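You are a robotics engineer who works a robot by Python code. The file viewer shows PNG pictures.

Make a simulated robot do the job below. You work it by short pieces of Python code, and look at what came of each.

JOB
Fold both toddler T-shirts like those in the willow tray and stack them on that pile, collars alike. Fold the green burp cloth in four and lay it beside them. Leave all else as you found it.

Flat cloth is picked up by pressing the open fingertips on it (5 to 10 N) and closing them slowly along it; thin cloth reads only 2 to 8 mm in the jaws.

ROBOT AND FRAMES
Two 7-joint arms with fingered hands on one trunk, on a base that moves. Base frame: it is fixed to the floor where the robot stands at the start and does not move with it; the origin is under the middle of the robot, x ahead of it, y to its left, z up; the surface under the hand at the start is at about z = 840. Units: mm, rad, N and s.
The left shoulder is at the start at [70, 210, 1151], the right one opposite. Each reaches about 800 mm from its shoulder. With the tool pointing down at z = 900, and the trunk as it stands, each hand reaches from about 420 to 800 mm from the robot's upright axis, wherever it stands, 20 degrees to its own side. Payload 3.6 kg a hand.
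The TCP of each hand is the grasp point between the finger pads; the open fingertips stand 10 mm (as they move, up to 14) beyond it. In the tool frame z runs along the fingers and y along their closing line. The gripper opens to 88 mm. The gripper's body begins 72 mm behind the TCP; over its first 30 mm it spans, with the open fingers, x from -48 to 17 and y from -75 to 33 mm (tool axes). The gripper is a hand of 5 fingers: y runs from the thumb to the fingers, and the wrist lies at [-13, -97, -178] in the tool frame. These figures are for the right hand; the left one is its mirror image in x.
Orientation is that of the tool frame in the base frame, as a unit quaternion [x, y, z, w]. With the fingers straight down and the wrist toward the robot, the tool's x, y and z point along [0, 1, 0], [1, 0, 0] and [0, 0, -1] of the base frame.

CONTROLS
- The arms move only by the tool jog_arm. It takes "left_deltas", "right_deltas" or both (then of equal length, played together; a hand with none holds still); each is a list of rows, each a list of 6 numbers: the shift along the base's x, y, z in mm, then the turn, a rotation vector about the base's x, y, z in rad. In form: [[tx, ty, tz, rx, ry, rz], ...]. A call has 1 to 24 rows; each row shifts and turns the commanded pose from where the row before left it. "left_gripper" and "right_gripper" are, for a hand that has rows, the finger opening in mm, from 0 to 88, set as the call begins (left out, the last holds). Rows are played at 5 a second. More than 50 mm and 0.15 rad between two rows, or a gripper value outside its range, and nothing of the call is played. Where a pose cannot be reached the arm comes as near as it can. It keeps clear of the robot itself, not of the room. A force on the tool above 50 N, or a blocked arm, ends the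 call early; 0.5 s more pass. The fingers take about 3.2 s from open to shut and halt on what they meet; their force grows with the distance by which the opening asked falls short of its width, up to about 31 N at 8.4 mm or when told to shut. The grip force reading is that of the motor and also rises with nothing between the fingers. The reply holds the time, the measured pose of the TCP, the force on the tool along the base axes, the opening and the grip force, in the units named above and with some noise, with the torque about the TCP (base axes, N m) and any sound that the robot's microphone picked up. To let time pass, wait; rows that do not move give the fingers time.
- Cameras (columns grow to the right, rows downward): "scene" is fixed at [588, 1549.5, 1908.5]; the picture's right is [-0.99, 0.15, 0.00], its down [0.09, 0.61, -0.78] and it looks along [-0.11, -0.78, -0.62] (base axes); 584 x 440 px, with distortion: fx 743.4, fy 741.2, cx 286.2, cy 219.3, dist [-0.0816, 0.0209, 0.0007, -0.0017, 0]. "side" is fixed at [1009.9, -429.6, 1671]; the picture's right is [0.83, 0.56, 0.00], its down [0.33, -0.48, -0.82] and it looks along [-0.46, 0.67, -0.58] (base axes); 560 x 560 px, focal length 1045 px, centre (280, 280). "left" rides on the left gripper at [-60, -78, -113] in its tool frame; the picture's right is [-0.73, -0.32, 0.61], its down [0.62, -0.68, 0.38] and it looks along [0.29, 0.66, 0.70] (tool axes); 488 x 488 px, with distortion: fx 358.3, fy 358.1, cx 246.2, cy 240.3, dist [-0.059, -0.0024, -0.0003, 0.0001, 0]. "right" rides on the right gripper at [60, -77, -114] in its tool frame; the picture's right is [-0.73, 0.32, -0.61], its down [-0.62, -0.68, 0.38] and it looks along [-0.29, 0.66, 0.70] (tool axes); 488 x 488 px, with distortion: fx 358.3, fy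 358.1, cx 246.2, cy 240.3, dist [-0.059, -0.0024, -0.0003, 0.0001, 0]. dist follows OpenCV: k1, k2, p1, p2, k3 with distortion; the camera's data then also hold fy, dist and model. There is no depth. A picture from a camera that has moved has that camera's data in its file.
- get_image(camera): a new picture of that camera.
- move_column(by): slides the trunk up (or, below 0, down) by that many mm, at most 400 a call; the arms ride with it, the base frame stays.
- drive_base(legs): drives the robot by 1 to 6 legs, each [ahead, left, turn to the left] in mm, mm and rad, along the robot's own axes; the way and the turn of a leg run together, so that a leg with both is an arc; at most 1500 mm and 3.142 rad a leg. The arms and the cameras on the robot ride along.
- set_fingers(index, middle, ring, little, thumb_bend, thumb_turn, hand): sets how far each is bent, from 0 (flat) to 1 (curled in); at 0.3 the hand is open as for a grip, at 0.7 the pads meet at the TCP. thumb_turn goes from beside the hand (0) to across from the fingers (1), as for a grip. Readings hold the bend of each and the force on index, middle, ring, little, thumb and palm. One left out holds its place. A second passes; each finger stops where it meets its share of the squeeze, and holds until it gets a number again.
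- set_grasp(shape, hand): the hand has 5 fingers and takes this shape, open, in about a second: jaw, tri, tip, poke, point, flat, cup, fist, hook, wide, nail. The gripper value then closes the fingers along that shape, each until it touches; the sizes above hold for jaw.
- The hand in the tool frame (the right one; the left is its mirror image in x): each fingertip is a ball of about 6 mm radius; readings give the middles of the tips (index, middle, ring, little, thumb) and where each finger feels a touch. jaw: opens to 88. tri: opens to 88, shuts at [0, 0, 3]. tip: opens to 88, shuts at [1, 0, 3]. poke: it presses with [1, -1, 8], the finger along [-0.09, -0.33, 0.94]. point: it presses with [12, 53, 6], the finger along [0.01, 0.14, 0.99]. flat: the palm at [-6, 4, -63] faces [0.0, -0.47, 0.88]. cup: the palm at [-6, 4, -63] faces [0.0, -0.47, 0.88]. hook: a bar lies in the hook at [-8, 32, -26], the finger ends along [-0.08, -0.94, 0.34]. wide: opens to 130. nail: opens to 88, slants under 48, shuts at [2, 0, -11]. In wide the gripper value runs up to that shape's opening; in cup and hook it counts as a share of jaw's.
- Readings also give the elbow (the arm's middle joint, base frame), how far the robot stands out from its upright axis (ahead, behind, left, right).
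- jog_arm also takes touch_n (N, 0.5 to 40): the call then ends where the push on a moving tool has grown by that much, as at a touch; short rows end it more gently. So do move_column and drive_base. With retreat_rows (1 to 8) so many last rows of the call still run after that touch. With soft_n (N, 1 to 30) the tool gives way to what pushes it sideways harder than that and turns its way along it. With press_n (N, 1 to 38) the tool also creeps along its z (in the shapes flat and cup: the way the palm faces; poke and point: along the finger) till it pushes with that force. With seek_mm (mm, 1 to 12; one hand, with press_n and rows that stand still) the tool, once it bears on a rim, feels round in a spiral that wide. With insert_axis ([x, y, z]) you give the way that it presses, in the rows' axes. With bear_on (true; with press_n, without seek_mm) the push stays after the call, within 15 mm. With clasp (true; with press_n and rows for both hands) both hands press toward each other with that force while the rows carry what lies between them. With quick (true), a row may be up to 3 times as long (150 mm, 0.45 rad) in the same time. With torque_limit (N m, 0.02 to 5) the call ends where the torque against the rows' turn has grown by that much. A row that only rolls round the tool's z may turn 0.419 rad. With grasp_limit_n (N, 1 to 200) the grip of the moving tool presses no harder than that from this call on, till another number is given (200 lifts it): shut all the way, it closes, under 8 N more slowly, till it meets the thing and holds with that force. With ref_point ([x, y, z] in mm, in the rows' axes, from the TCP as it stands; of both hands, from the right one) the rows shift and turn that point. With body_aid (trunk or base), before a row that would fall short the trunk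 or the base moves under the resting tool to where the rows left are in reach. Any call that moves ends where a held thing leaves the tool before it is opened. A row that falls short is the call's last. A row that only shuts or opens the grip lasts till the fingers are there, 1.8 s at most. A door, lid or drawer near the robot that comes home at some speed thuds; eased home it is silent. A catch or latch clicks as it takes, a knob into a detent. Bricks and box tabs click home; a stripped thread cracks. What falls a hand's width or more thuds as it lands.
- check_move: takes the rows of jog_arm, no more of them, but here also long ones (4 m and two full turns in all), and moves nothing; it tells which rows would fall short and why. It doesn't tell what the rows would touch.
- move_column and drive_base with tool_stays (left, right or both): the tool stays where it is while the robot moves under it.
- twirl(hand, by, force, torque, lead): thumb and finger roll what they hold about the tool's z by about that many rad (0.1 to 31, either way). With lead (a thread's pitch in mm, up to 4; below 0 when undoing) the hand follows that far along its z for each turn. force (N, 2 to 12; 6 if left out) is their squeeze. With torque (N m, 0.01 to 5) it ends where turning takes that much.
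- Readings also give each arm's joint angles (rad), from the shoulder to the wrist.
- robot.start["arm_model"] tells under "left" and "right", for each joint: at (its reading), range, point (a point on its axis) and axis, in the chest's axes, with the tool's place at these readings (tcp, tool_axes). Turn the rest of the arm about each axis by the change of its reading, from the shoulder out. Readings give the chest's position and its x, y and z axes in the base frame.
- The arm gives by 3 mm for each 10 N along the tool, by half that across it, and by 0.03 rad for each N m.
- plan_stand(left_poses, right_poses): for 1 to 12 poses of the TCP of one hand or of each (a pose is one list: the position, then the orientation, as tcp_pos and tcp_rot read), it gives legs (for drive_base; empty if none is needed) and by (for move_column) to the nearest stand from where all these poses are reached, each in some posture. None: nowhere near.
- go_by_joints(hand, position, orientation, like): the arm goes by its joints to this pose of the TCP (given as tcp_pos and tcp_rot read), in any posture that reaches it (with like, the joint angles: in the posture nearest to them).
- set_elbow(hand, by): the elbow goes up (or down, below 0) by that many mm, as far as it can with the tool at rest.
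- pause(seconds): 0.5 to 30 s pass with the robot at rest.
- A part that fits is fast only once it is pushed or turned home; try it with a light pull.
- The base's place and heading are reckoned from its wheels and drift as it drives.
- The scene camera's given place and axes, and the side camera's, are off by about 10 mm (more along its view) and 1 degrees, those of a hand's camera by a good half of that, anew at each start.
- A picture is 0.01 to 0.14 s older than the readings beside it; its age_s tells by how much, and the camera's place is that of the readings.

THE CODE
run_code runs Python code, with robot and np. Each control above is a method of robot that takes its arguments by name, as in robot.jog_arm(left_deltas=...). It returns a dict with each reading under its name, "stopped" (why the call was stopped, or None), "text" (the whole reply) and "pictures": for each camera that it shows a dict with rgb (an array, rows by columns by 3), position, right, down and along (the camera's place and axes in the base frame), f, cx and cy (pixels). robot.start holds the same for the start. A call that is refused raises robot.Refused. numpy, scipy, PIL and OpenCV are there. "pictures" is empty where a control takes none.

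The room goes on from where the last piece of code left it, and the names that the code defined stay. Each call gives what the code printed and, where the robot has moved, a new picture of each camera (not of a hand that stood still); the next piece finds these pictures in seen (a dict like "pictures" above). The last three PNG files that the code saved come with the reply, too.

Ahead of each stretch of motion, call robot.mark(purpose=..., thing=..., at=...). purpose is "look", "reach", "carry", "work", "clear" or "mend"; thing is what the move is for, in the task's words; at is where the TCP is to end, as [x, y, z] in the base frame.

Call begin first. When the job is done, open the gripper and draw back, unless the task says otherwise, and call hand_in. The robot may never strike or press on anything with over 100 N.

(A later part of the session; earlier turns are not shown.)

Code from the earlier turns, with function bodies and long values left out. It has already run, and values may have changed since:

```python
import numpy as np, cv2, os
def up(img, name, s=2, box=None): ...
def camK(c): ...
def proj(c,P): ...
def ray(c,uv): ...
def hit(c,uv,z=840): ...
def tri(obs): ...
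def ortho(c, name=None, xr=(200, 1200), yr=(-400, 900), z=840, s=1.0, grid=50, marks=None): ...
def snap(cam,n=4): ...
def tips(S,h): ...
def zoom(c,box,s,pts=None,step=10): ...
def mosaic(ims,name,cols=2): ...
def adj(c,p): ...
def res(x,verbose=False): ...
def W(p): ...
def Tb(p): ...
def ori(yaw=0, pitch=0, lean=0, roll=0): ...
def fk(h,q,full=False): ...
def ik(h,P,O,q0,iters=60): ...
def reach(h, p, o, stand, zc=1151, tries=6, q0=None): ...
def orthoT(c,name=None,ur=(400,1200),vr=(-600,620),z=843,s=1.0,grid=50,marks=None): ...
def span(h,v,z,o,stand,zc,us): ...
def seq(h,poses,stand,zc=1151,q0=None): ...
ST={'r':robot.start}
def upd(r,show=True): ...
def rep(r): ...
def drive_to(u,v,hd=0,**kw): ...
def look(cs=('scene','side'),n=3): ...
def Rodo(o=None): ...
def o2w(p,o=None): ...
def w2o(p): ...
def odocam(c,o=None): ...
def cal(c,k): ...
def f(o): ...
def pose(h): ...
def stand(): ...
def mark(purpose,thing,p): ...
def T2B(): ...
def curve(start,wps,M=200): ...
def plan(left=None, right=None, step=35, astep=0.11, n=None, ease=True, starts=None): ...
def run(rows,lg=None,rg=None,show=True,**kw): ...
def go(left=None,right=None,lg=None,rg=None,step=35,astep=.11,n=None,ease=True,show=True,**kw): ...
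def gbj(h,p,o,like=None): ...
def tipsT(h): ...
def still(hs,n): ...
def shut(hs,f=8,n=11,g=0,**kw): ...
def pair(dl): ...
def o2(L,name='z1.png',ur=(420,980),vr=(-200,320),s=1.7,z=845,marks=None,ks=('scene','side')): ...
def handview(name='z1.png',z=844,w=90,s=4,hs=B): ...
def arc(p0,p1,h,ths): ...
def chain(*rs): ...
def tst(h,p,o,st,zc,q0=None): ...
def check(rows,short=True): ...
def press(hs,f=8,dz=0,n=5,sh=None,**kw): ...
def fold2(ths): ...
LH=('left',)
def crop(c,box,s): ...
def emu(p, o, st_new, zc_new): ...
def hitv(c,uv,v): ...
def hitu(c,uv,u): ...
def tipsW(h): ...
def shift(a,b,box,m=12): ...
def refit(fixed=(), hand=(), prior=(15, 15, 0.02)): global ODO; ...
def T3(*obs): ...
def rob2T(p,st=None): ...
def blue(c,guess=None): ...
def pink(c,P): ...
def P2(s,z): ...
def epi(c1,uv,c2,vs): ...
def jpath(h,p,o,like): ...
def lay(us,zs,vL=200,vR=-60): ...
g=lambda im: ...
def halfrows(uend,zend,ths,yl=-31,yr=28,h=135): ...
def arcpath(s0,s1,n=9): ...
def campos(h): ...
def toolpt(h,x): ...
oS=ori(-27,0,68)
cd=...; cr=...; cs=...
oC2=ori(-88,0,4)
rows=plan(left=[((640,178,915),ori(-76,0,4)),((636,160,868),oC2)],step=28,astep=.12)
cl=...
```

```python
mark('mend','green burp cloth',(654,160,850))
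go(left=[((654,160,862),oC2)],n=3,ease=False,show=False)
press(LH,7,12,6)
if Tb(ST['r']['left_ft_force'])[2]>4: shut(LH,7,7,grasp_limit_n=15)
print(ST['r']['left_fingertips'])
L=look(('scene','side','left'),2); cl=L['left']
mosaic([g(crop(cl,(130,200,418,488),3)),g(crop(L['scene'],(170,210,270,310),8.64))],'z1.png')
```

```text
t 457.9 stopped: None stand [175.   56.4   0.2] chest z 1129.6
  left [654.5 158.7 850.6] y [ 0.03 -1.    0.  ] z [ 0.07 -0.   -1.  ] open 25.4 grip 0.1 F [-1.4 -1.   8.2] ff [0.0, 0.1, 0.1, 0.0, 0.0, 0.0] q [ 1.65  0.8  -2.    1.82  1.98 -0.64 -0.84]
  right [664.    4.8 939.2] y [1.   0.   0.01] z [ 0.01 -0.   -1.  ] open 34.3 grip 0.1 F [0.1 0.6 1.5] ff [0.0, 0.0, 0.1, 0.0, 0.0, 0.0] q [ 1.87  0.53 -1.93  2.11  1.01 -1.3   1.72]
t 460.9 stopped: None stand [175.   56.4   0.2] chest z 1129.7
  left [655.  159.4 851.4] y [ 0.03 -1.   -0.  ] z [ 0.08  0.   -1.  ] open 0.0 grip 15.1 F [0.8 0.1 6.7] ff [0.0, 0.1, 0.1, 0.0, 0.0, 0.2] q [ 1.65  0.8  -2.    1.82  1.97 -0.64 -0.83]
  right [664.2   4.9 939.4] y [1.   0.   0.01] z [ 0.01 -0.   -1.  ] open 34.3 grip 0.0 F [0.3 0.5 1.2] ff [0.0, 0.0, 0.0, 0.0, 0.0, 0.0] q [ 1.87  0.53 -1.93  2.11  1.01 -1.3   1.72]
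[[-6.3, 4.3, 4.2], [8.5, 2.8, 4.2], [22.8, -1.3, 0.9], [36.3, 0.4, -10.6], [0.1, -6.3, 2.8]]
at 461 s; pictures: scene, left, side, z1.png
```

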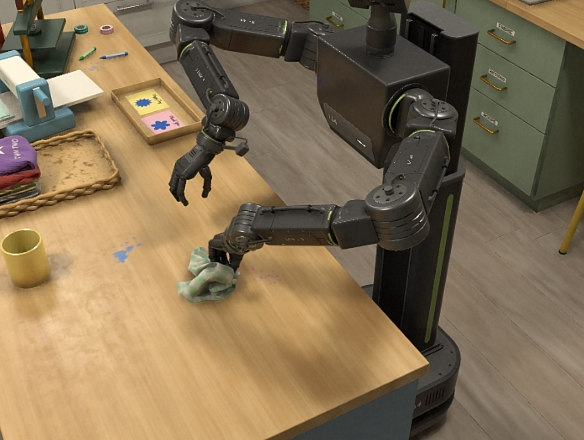

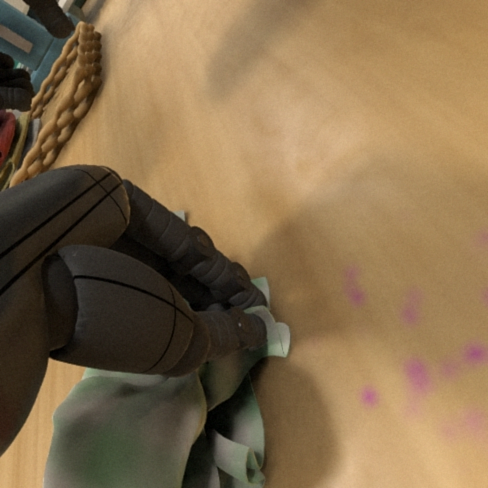

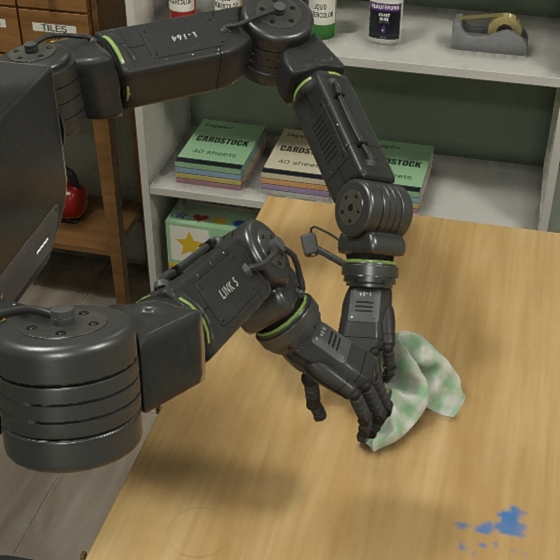

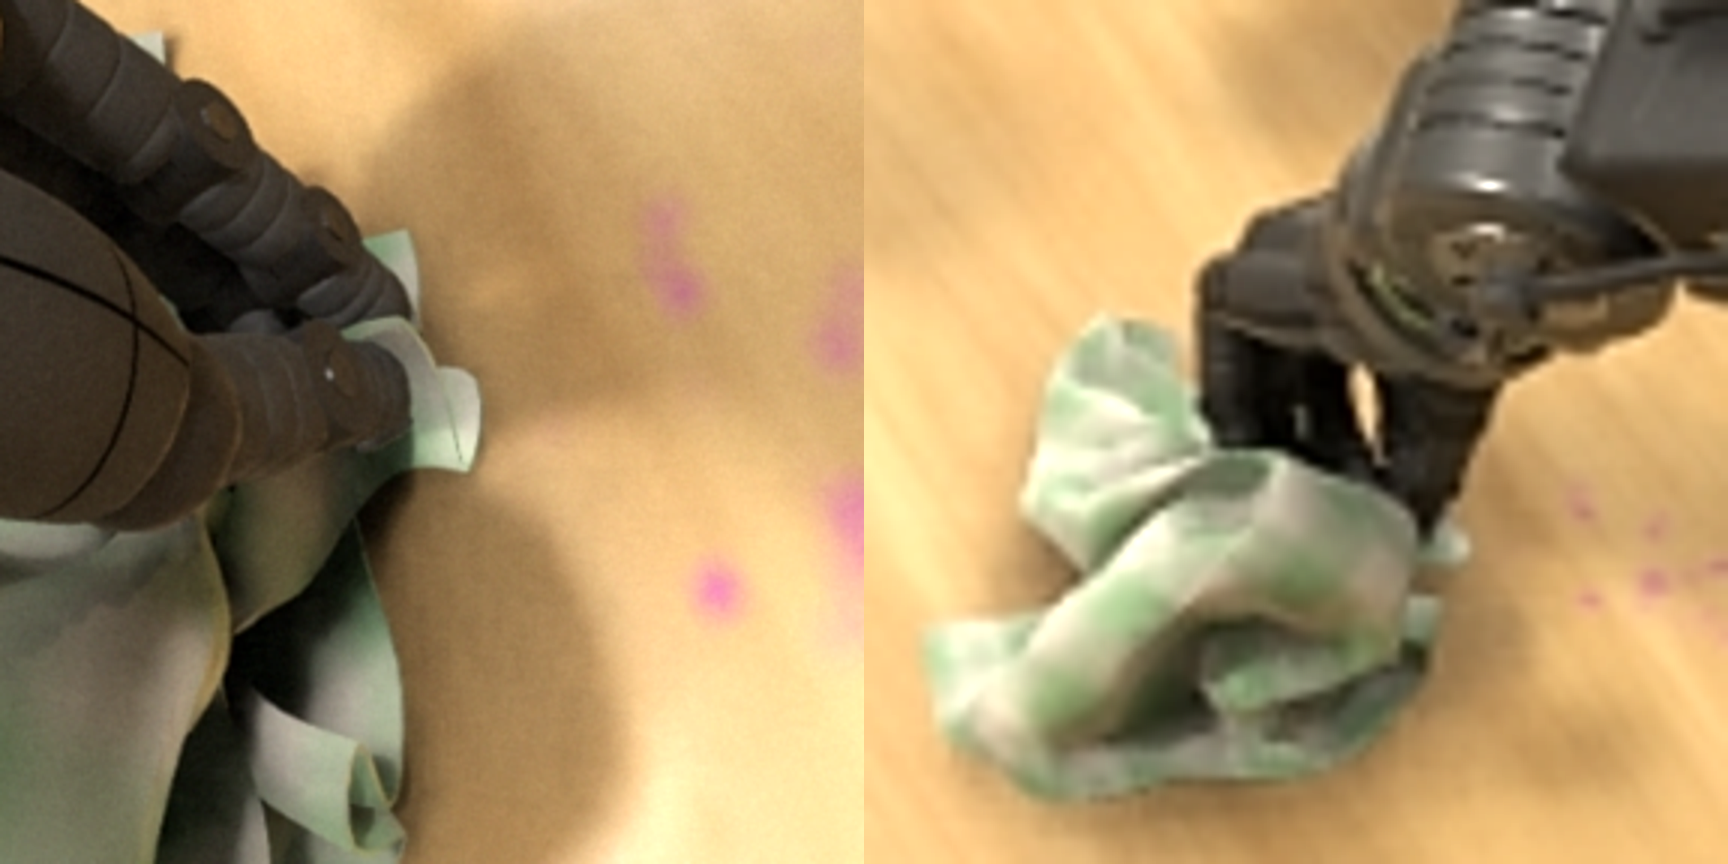

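```python
rows=plan(left=[((645,175,872),ori(-86,0,2)),((628,228,895),ori(-75,0,0))],right=[((672,20,918),ori(-4,0)),((682,45,895),ori(-8,0))],step=18)
if check(rows):
    mark('mend','green burp cloth',(682,45,895))
    run(rows,rg=28)
    L=look(('scene','side','left','right'),2); cl=L['left']; cr=L['right']
    mosaic([orthoT(cl,None,(580,800),(30,250),850,4,20),orthoT(cr,None,(580,800),(30,250),848,4,20,marks=tipsT('right'))],'z1.png')
```

```text
rows 8 every row is in reach
t 463.1 stopped: None stand [175.   56.4   0.2] chest z 1132.5
  left [627.8 228.6 891.7] y [ 0.25 -0.97  0.  ] z [-0.01 -0.   -1.  ] open 0.0 grip 15.5 F [-0.8 -0.7  0.2] ff [0.0, 0.0, 0.2, 0.0, 0.0, 0.0] q [ 1.79  1.06 -2.05  1.99  1.95 -0.71 -0.65]
  right [681.8  46.  895.2] y [ 0.99 -0.14 -0.  ] z [-0.  0. -1.] open 26.9 grip 0.0 F [0.7 0.7 0.8] ff [0.0, 0.0, 0.0, 0.0, 0.0, 0.0] q [ 1.89  0.26 -2.1   1.92  1.05 -1.22  1.96]
at 463 s; pictures: scene, right, left, side, z1.png
```

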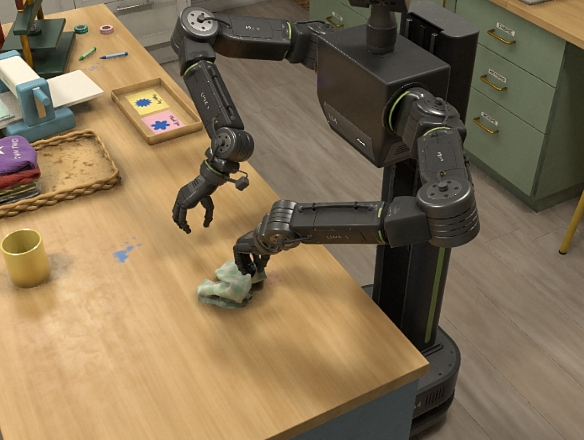

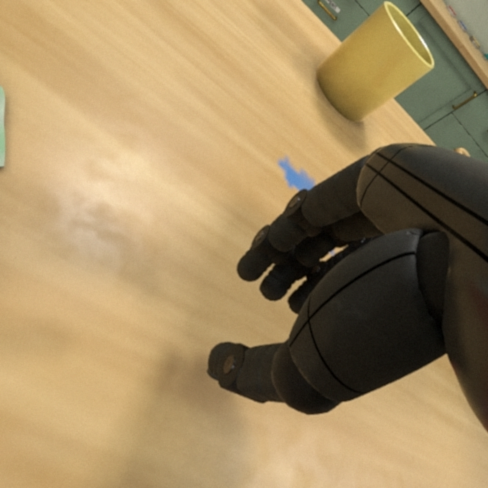

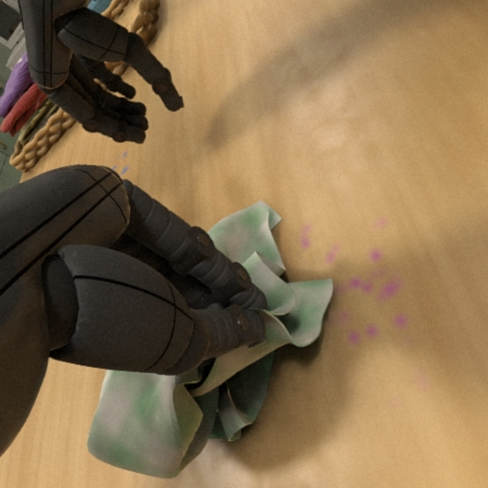

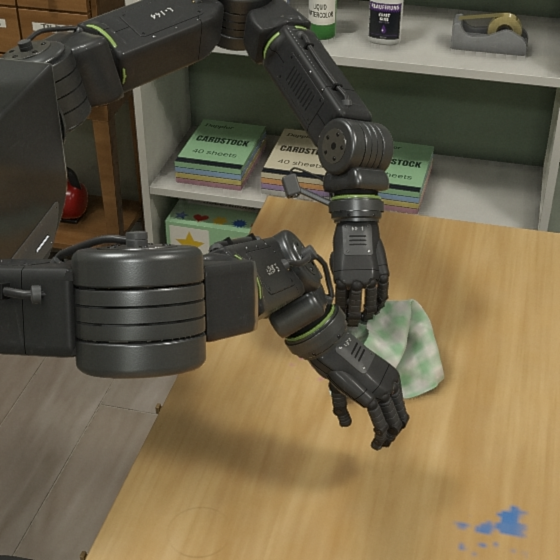

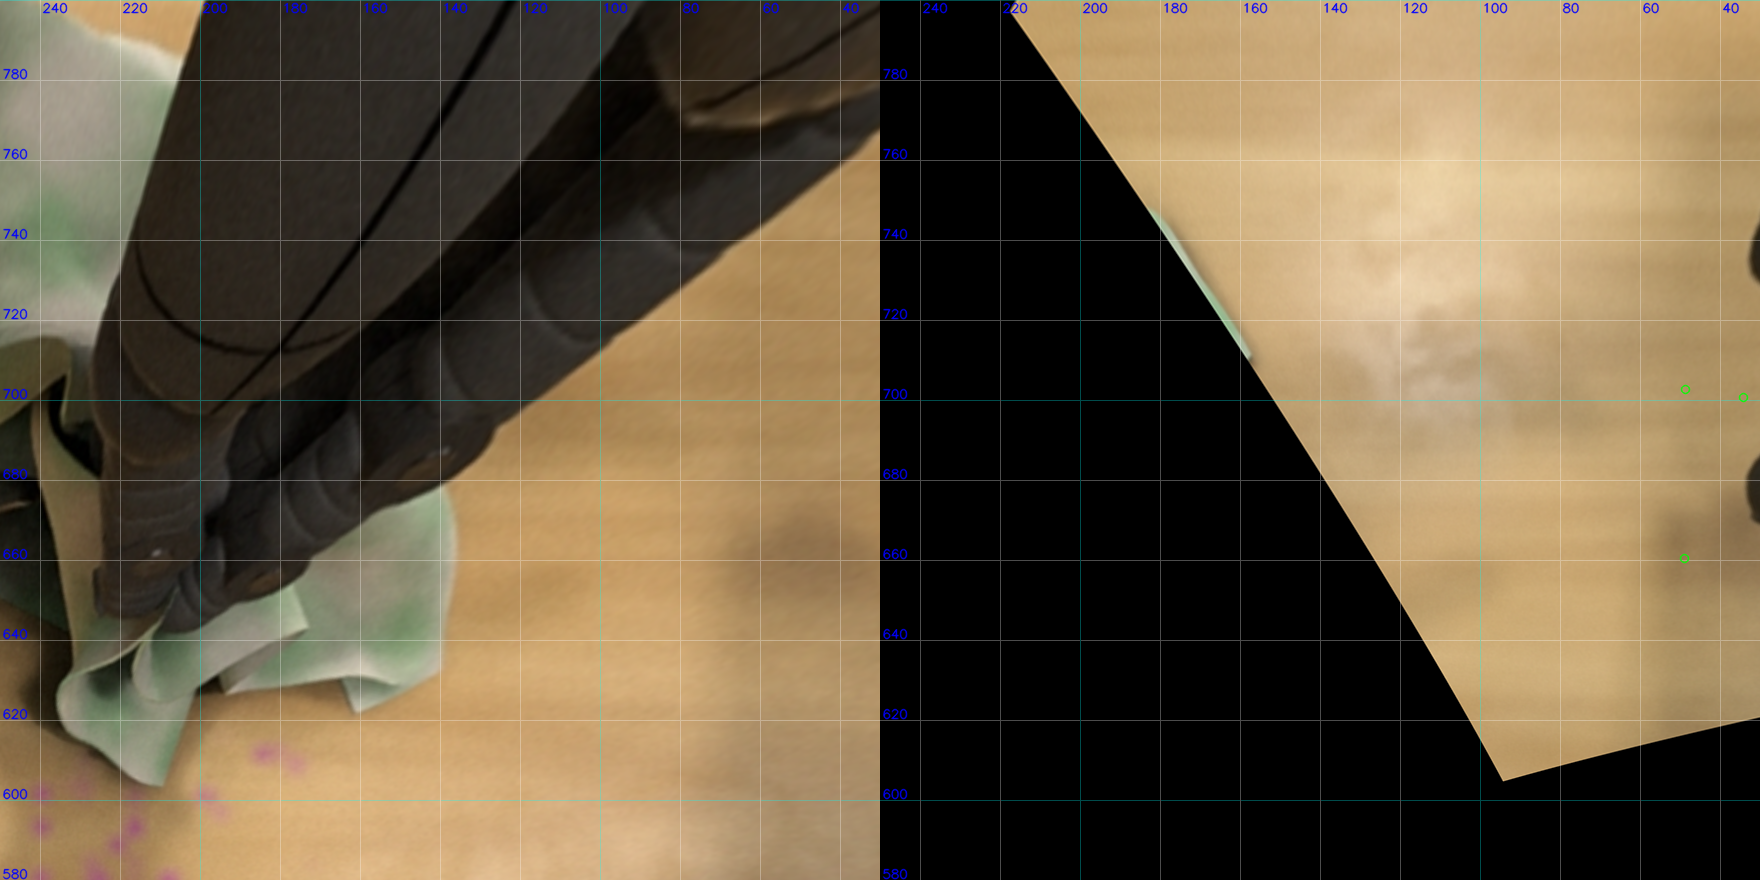

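```python
rows=plan(left=[((655,225,1030),ori(-55,14)),((720,185,1215),ori(-25,40))],right=[((684,20,960),ori(-18,0,34)),((690,10,1005),oS)],step=28,astep=.11)
if check(rows):
    mark('work','green burp cloth',(720,185,1215))
    run(rows,rg=40)
```

```text
rows 16 every row is in reach
t 466.8 stopped: None stand [175.   56.4   0.2] chest z 1131.5
  left [ 719.3  184.5 1215.2] y [ 0.7  -0.32  0.64] z [ 0.58 -0.27 -0.77] open 0.0 grip 14.8 F [-0.1 -0.1  0.2] ff [0.1, 0.0, 0.1, 0.1, 0.1, 0.0] q [ 2.25  1.03 -1.8   2.12  0.98 -0.74  1.11]
  right [ 690.7    8.8 1004.7] y [ 0.89 -0.45  0.  ] z [ 0.42  0.83 -0.38] open 37.8 grip 0.0 F [-1.7  2.8  1.1] ff [0.0, 0.0, 0.0, 0.0, 0.1, 0.0] q [ 1.4   0.93 -1.66  2.33  0.07 -1.01  2.82]
at 467 s; pictures: scene, right, left, side
```

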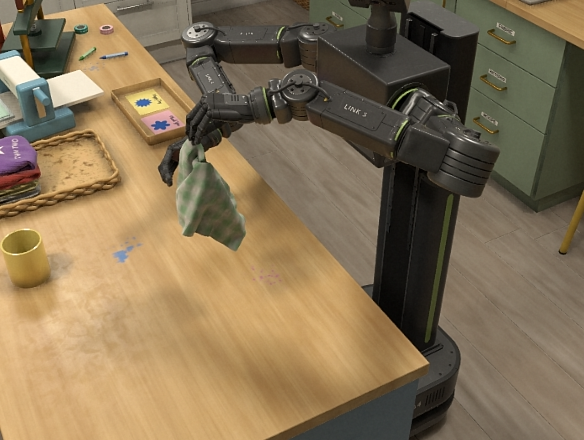

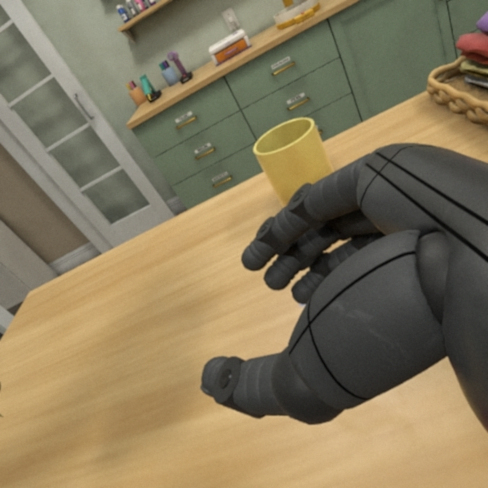

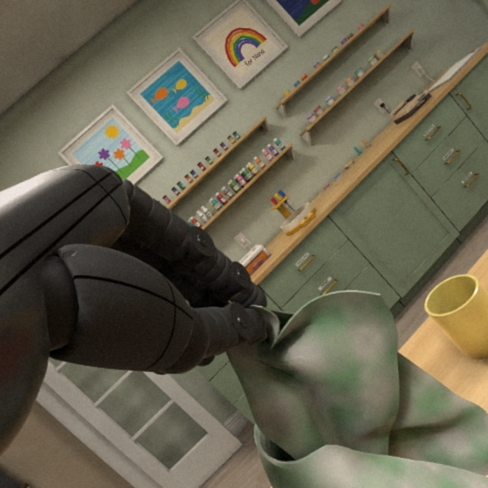

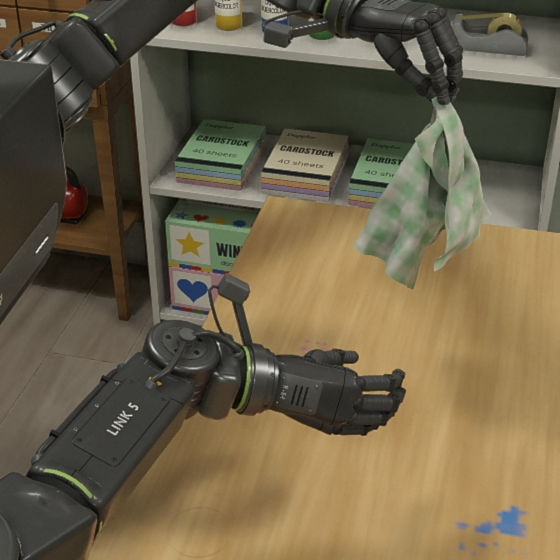

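```python
La=look(('side',),1); L=look(('scene','side','left','right'),1)
print(np.abs(La['side']['rgb'].astype(int)-L['side']['rgb'])[150:300,350:490].mean())
cs=L['scene']; cd=L['side']; cr=L['right']; cl=L['left']
mosaic([g(zoom(cs,(160,125,260,265),7.2)),g(zoom(cd,(340,85,510,305),4.58))],'z1.png')
mosaic([g(zoom(cl,(200,260,488,488),4,None,20))],'z2.png',1)
```

```text
0.9428888888888889
at 469 s; pictures: z1.png, z2.png
```

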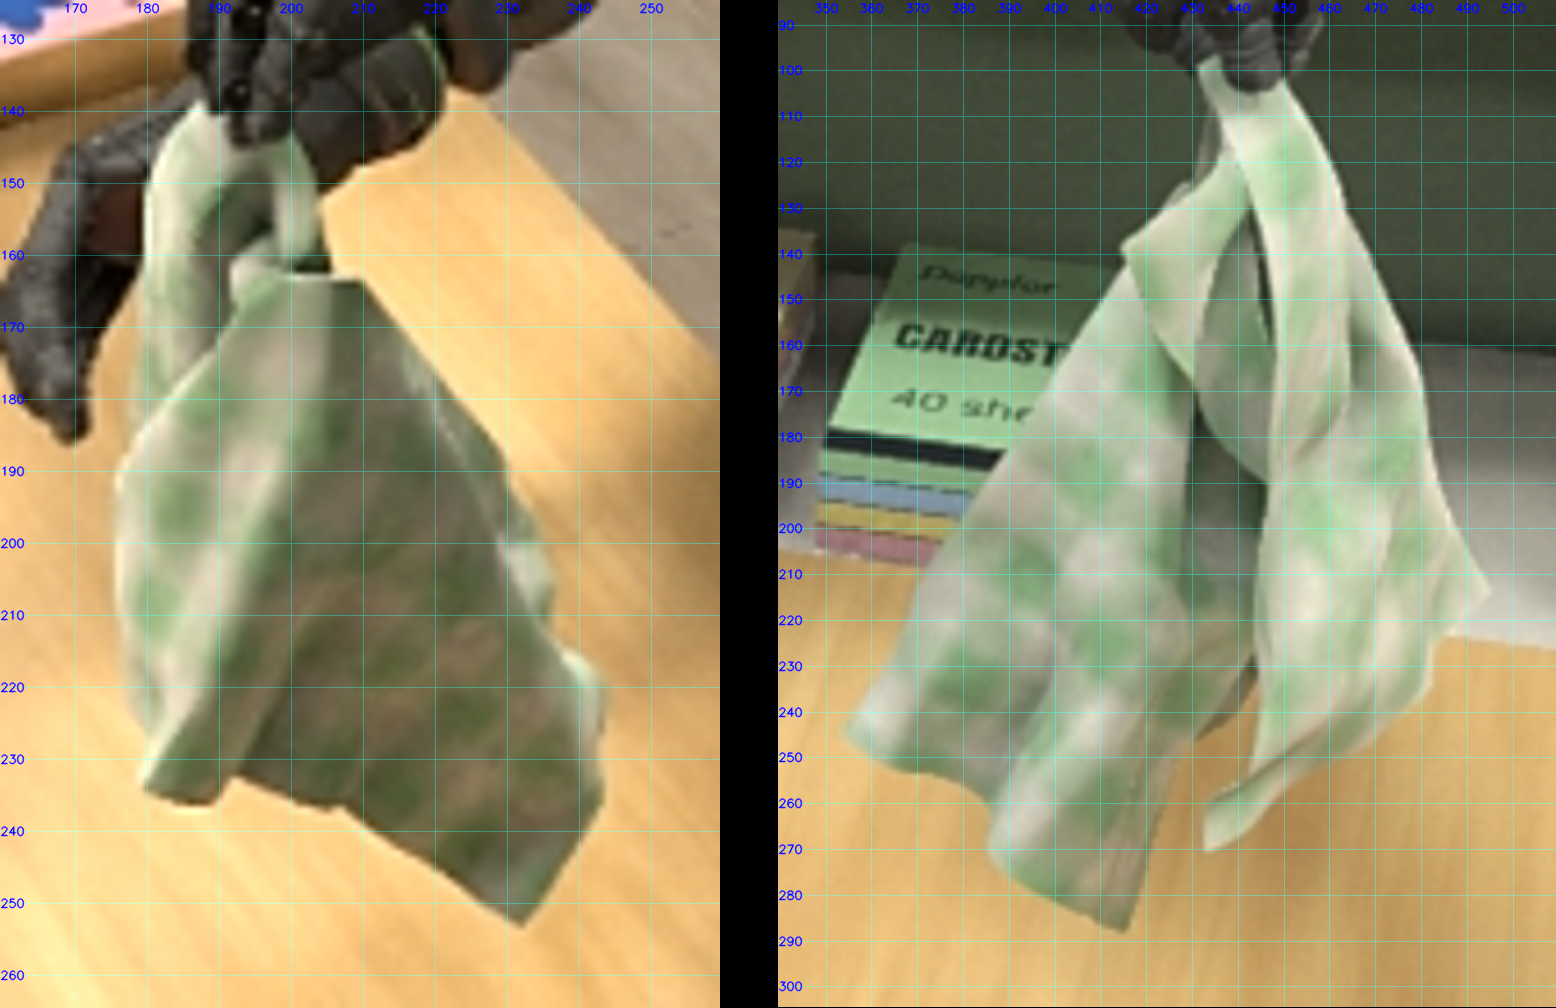

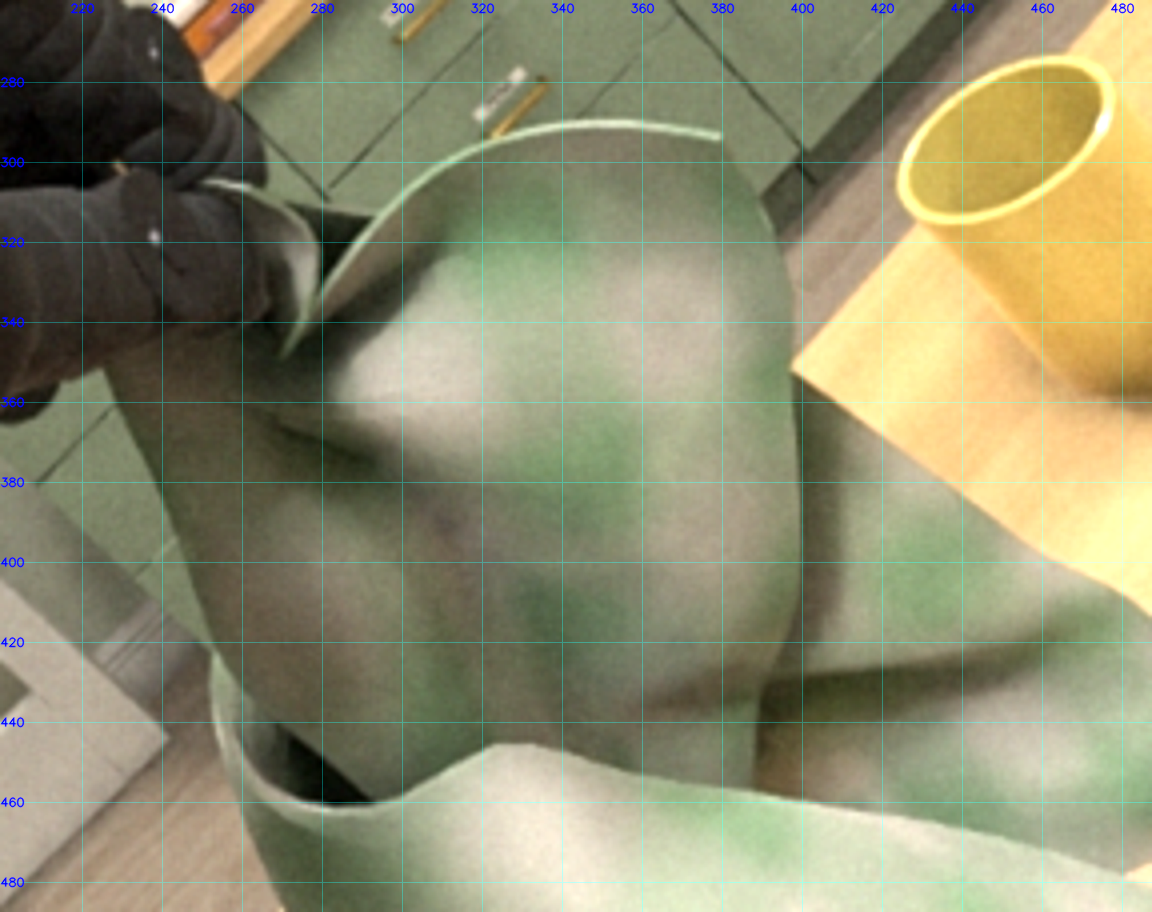

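```python
H_=pose('left')[0]
def tt(a,b):
    p,e=T3(a,b); return p,e,round(float(np.linalg.norm(np.array(p)-H_)))
for d_ in [(415,288),(433,270),(495,214),(354,245),(386,270),(482,234),(430,246),(415,139),(428,124),(447,190)]:
    best=sorted([(tt((cd,d_),(cs,s_))[1][0],s_) for s_ in [(232,253),(179,234),(243,235),(243,219),(190,236),(192,232),(207,237),(177,222),(210,163),(193,162),(205,162),(236,203),(176,190)]])[:2]
    print(d_,[(s_,tt((cd,d_),(cs,s_))) for e,s_ in best])
print('C2 tip',tt((cd,(415,139)),(cl,(380,293))))
for v in (110,130,150,170,190):
    p=hitv(cd,[(433,270)],v)[0]; print('C1?',p.round(),round(np.linalg.norm(p-H_)),proj(cs,W(p)).round(),proj(cr,W(p)).round())
```

```text
(415, 288) [((207, 237), ([712.0, 186.0, 979.0], [1.2, 1.2], 236)), ((176, 190), ([725.0, 94.0, 1042.0], [8.1, 8.1], 195))]
(433, 270) [((176, 190), ([736.0, 112.0, 1056.0], [3.6, 3.6], 176)), ((207, 237), ([724.0, 205.0, 995.0], [3.7, 3.7], 221))]
(495, 214) [((179, 234), ([787.0, 239.0, 1055.0], [0.0, 0.0], 182)), ((177, 222), ([784.0, 220.0, 1067.0], [2.6, 2.6], 166))]
(354, 245) [((236, 203), ([642.0, 178.0, 1031.0], [1.2, 1.2], 200)), ((210, 163), ([656.0, 98.0, 1083.0], [2.8, 2.8], 170))]
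(386, 270) [((193, 162), ([687.0, 73.0, 1078.0], [2.8, 2.8], 180)), ((232, 253), ([678.0, 234.0, 962.0], [6.0, 6.0], 261))]
(482, 234) [((177, 222), ([776.0, 201.0, 1051.0], [0.4, 0.4], 174)), ((179, 234), ([778.0, 220.0, 1038.0], [2.3, 2.3], 190))]
(430, 246) [((207, 237), ([724.0, 223.0, 1012.0], [3.5, 3.5], 207)), ((176, 190), ([736.0, 130.0, 1070.0], [10.0, 10.0], 156))]
(415, 139) [((236, 203), ([689.0, 279.0, 1115.0], [0.0, 0.0], 141)), ((210, 163), ([698.0, 199.0, 1156.0], [1.7, 1.7], 65))]
(428, 124) [((243, 219), ([698.0, 324.0, 1112.0], [0.4, 0.4], 175)), ((210, 163), ([706.0, 215.0, 1167.0], [0.5, 0.5], 59))]
(447, 190) [((232, 253), ([724.0, 314.0, 1036.0], [5.1, 5.1], 221)), ((207, 237), ([738.0, 272.0, 1056.0], [8.2, 8.2], 183))]
C2 tip ([701.0, 143.0, 1187.0], [0.6, 0.6], 53)
C1? [ 733.  110. 1059.] 174 [[179. 187.]] [[  2. 259.]]
C1? [ 732.  130. 1045.] 179 [[184. 198.]] [[ -6. 295.]]
C1? [ 731.  150. 1031.] 188 [[189. 209.]] [[-13. 326.]]
C1? [ 730.  170. 1017.] 199 [[194. 220.]] [[-19. 354.]]
C1? [ 729.  190. 1004.] 212 [[200. 231.]] [[-24. 379.]]
at 469 s; pictures: none, as the robot has not moved
```

```python
def epi(ca,uv,cb,vs=np.arange(100,320,10)):
    P=np.array([hitv(ca,[uv],v)[0] for v in vs]); return P,proj(cb,W(P))
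ptsA=[];
for s_ in [(232,253),(243,235),(243,219),(179,234),(207,237),(189,236)]:
    P,q=epi(cs,s_,cd); ptsA+=list(q); print(s_,[(int(p[1]),int(p[2]),tuple(x.round().astype(int).tolist())) for p,x in zip(P[::3],q[::3])])
ptsB=[]
for d_ in [(433,270),(415,288),(386,270),(354,245)]:
    P,q=epi(cd,d_,cs); ptsB+=list(q)
mosaic([g(zoom(cs,(160,125,260,265),7.2,ptsB)),g(zoom(cd,(340,85,510,305),4.58,ptsA))],'z1.png')
```

```text
(232, 253) [(100, 832, (321, 424)), (130, 861, (338, 390)), (160, 889, (355, 356)), (190, 918, (371, 323)), (220, 946, (388, 290)), (250, 975, (404, 257)), (280, 1003, (420, 224)), (310, 1032, (436, 192))]
(243, 235) [(100, 872, (297, 394)), (130, 900, (315, 361)), (160, 927, (332, 327)), (190, 954, (350, 294)), (220, 982, (367, 262)), (249, 1009, (385, 229)), (280, 1037, (402, 197)), (310, 1064, (419, 166))]
(243, 219) [(100, 916, (295, 364)), (130, 942, (314, 331)), (160, 969, (332, 298)), (190, 995, (350, 265)), (220, 1021, (367, 233)), (250, 1047, (385, 201)), (280, 1074, (402, 169)), (310, 1100, (420, 138))]
(179, 234) [(100, 935, (429, 371)), (130, 960, (444, 336)), (160, 986, (458, 302)), (190, 1012, (472, 268)), (220, 1038, (486, 235)), (250, 1064, (500, 202)), (279, 1089, (514, 169)), (310, 1115, (527, 137))]
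(207, 237) [(100, 901, (372, 386)), (130, 928, (388, 352)), (160, 955, (403, 318)), (190, 981, (419, 284)), (219, 1008, (435, 251)), (250, 1035, (450, 218)), (280, 1061, (465, 186)), (310, 1088, (480, 154))]
(189, 236) [(100, 921, (409, 378)), (130, 947, (424, 344)), (160, 973, (439, 309)), (190, 999, (453, 276)), (220, 1025, (468, 242)), (250, 1051, (482, 210)), (280, 1077, (496, 177)), (310, 1104, (510, 145))]
at 469 s; pictures: z1.png
```

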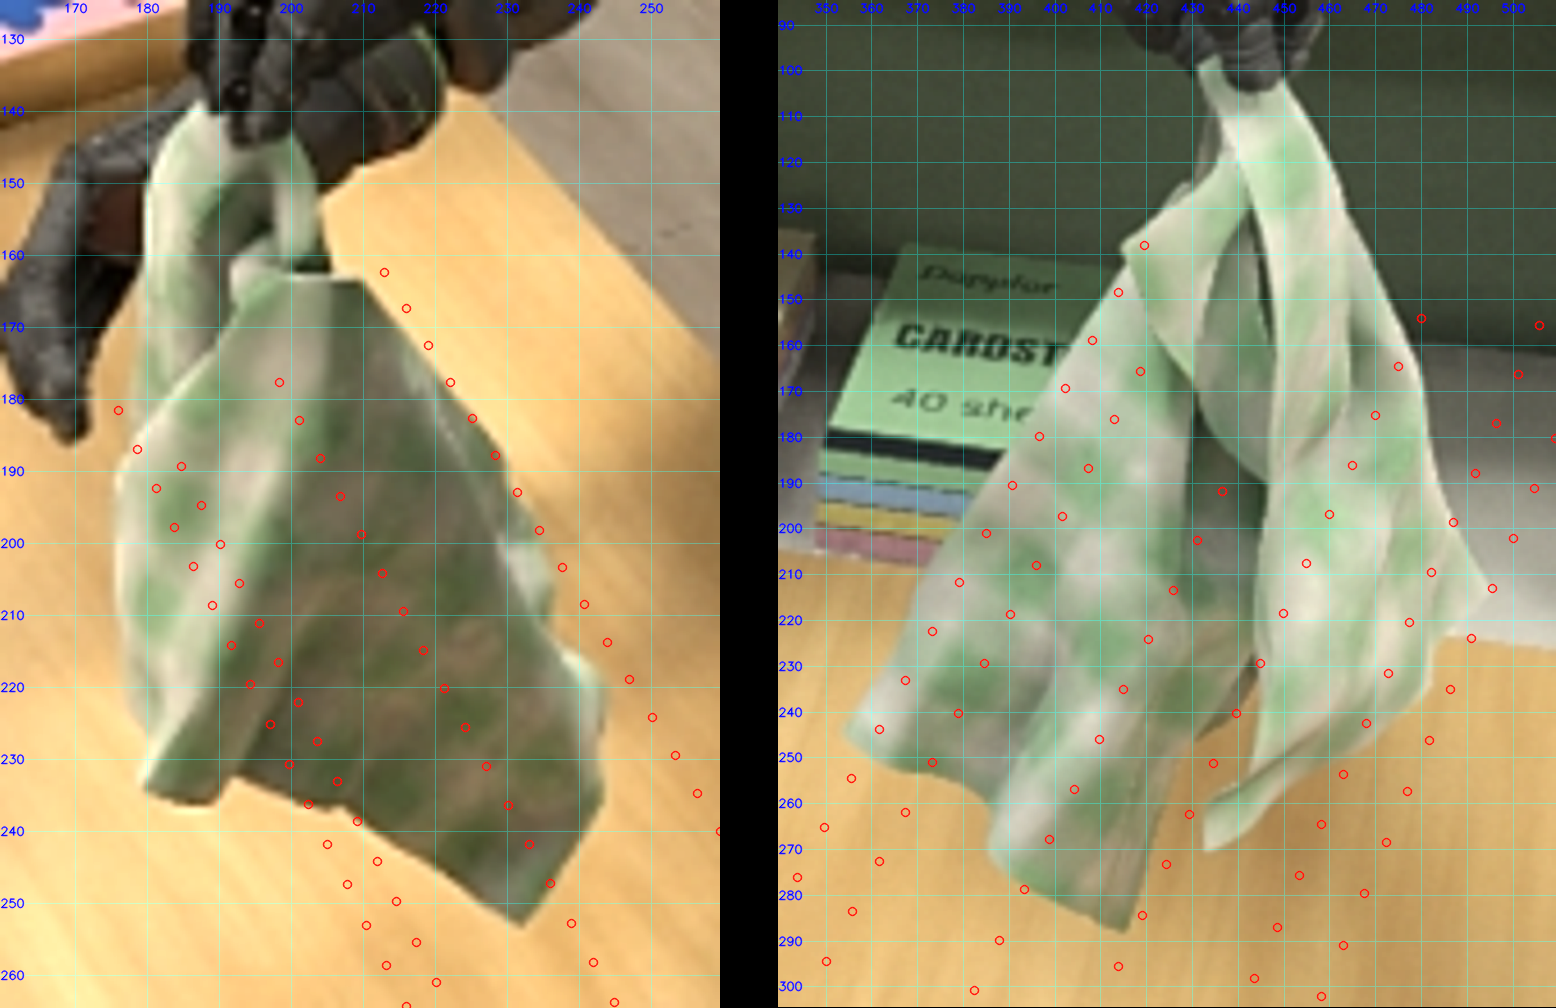

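```python
rows=plan(right=[((692,72,1045),oS)],step=25)
if check(rows):
    mark('reach','green burp cloth',(692,72,1045))
    run(rows)
    L=look(('scene','side','left','right'),1); cs=L['scene']; cd=L['side']; cr=L['right']; cl=L['left']
    mosaic([g(zoom(cr,(0,120,300,488),2.7,None,20)),g(zoom(cd,(340,85,510,335),3.97))],'z1.png')
```

```text
rows 6 every row is in reach
t 470.8 stopped: None stand [175.   56.4   0.2] chest z 1131.9
  left [ 719.2  184.8 1214.9] y [ 0.7  -0.32  0.64] z [ 0.58 -0.27 -0.77] open 0.0 grip 14.9 F [ 0.1 -0.5  0.3] ff [0.0, 0.0, 0.0, 0.0, 0.0, 0.0] q [ 2.25  1.03 -1.8   2.13  0.98 -0.74  1.11]
  right [ 691.9   72.  1044.8] y [ 0.89 -0.45  0.  ] z [ 0.42  0.83 -0.38] open 37.8 grip 0.0 F [-2.1  2.8  0.9] ff [0.0, 0.1, 0.1, 0.0, 0.1, 0.0] q [ 1.35  0.69 -1.46  2.28  0.21 -1.21  2.68]
at 471 s; pictures: scene, right, side, z1.png
```

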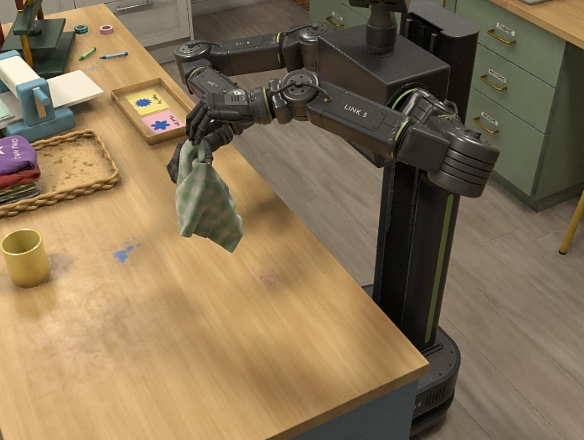

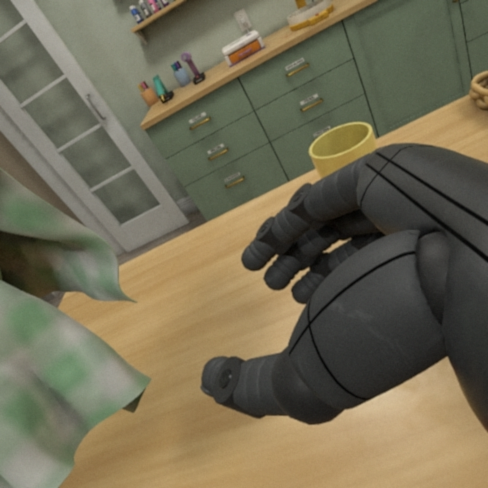

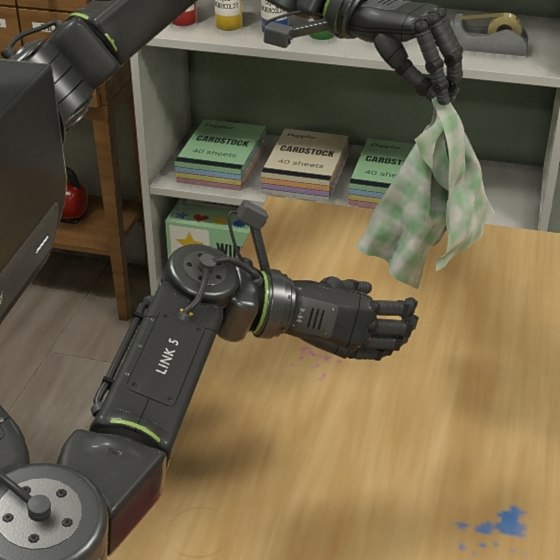

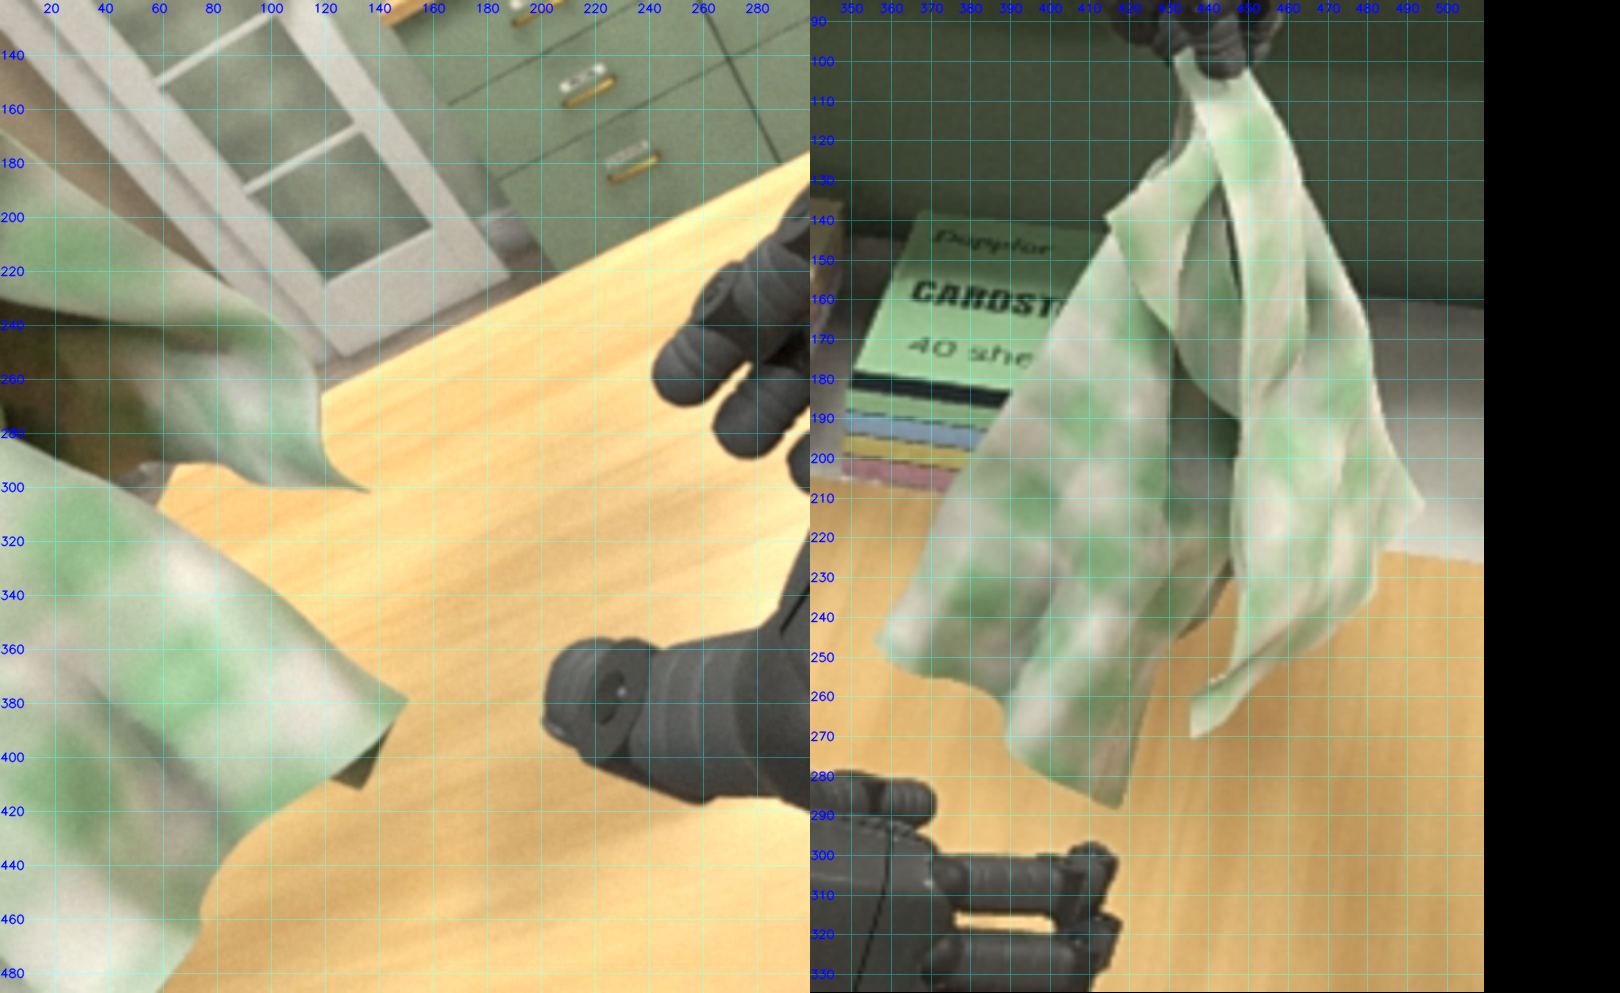

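```python
L=look(('scene','side','left','right'),1); cs=L['scene']; cd=L['side']; cr=L['right']; cl=L['left']
mosaic([g(zoom(cr,(0,150,200,488),2.9,None,20)),g(zoom(cd,(340,185,510,305),6)),],'z1.png')
print('K1',tt((cd,(436,270)),(cr,(137,302))),tt((cd,(437,260)),(cr,(112,250))))
print('K2',tt((cd,(417,288)),(cr,(151,379))),'K2 hem',tt((cd,(389,272)),(cr,(87,430))),tt((cd,(389,265)),(cr,(74,458))))
print('K3',tt((cs,(232,253)),(cr,(133,412))))
```

```text
K1 ([735.0, 135.0, 1043.0], [0.4, 0.4], 180) ([735.0, 122.0, 1071.0], [6.3, 6.3], 158)
K2 ([716.0, 150.0, 1005.0], [0.1, 0.1], 213) K2 hem ([684.0, 168.0, 1016.0], [6.1, 6.1], 203) ([681.0, 187.0, 1007.0], [2.4, 2.4], 212)
K3 ([706.0, 211.0, 959.0], [30.3, 30.3], 258)
at 471 s; pictures: none, as the robot has not moved
```

```python
def match(ca,uv,cb,poly):
    poly=np.array(poly,float); best=None
    for a,b in zip(poly[:-1],poly[1:]):
        for t in np.linspace(0,1,12):
            q=a+(b-a)*t; p,e=tri([(ca,uv),(cb,tuple(q))])
            if best is None or e[0]<best[0]: best=(e[0],Tb(p).round(),q.round())
    return best
hem=[(137,302),(124,294),(118,280),(117,255),(108,240),(85,226),(40,195),(0,168)]
for d_ in [(437,260),(446,254),(447,240),(446,220)]: print('hem',d_,match(cd,d_,cr,hem))
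bot=[(137,302),(100,300),(80,290),(60,292),(40,296)]
for d_ in [(445,263),(452,255),(465,247),(482,234)]: print('bottom',d_,match(cd,d_,cr,bot))
e2=[(151,379),(120,355),(90,330),(60,310),(0,282)]
for d_ in [(421,270),(425,255),(429,235),(430,210)]: print('K2 edge',d_,match(cd,d_,cr,e2))
mosaic([g(zoom(cr,(0,150,200,488),2.9,None,20)),g(zoom(cd,(400,205,500,305),9.8)),],'z1.png')
```

```text
hem (437, 260) (0.0, array([ 734.,  136., 1054.]), array([122., 290.]))
hem (446, 254) (0.1, array([ 743.,  133., 1064.]), array([117., 264.]))
hem (447, 240) (0.2, array([ 743.,  130., 1084.]), array([ 98., 234.]))
hem (446, 220) (0.2, array([ 739.,  134., 1104.]), array([ 60., 209.]))
bottom (445, 263) (0.2, array([ 742.,  148., 1043.]), array([120., 301.]))
bottom (452, 255) (0.1, array([ 748.,  161., 1046.]), array([100., 300.]))
bottom (465, 247) (0.1, array([ 760.,  175., 1049.]), array([ 84., 292.]))
bottom (482, 234) (0.2, array([ 776.,  204., 1049.]), array([ 56., 293.]))
K2 edge (421, 270) (0.3, array([ 718.,  153., 1026.]), array([123., 357.]))
K2 edge (425, 255) (0.3, array([ 720.,  156., 1045.]), array([ 95., 335.]))
K2 edge (429, 235) (0.2, array([ 722.,  161., 1066.]), array([ 60., 310.]))
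K2 edge (430, 210) (0.2, array([ 720.,  170., 1092.]), array([  5., 285.]))
at 471 s; pictures: z1.png
```

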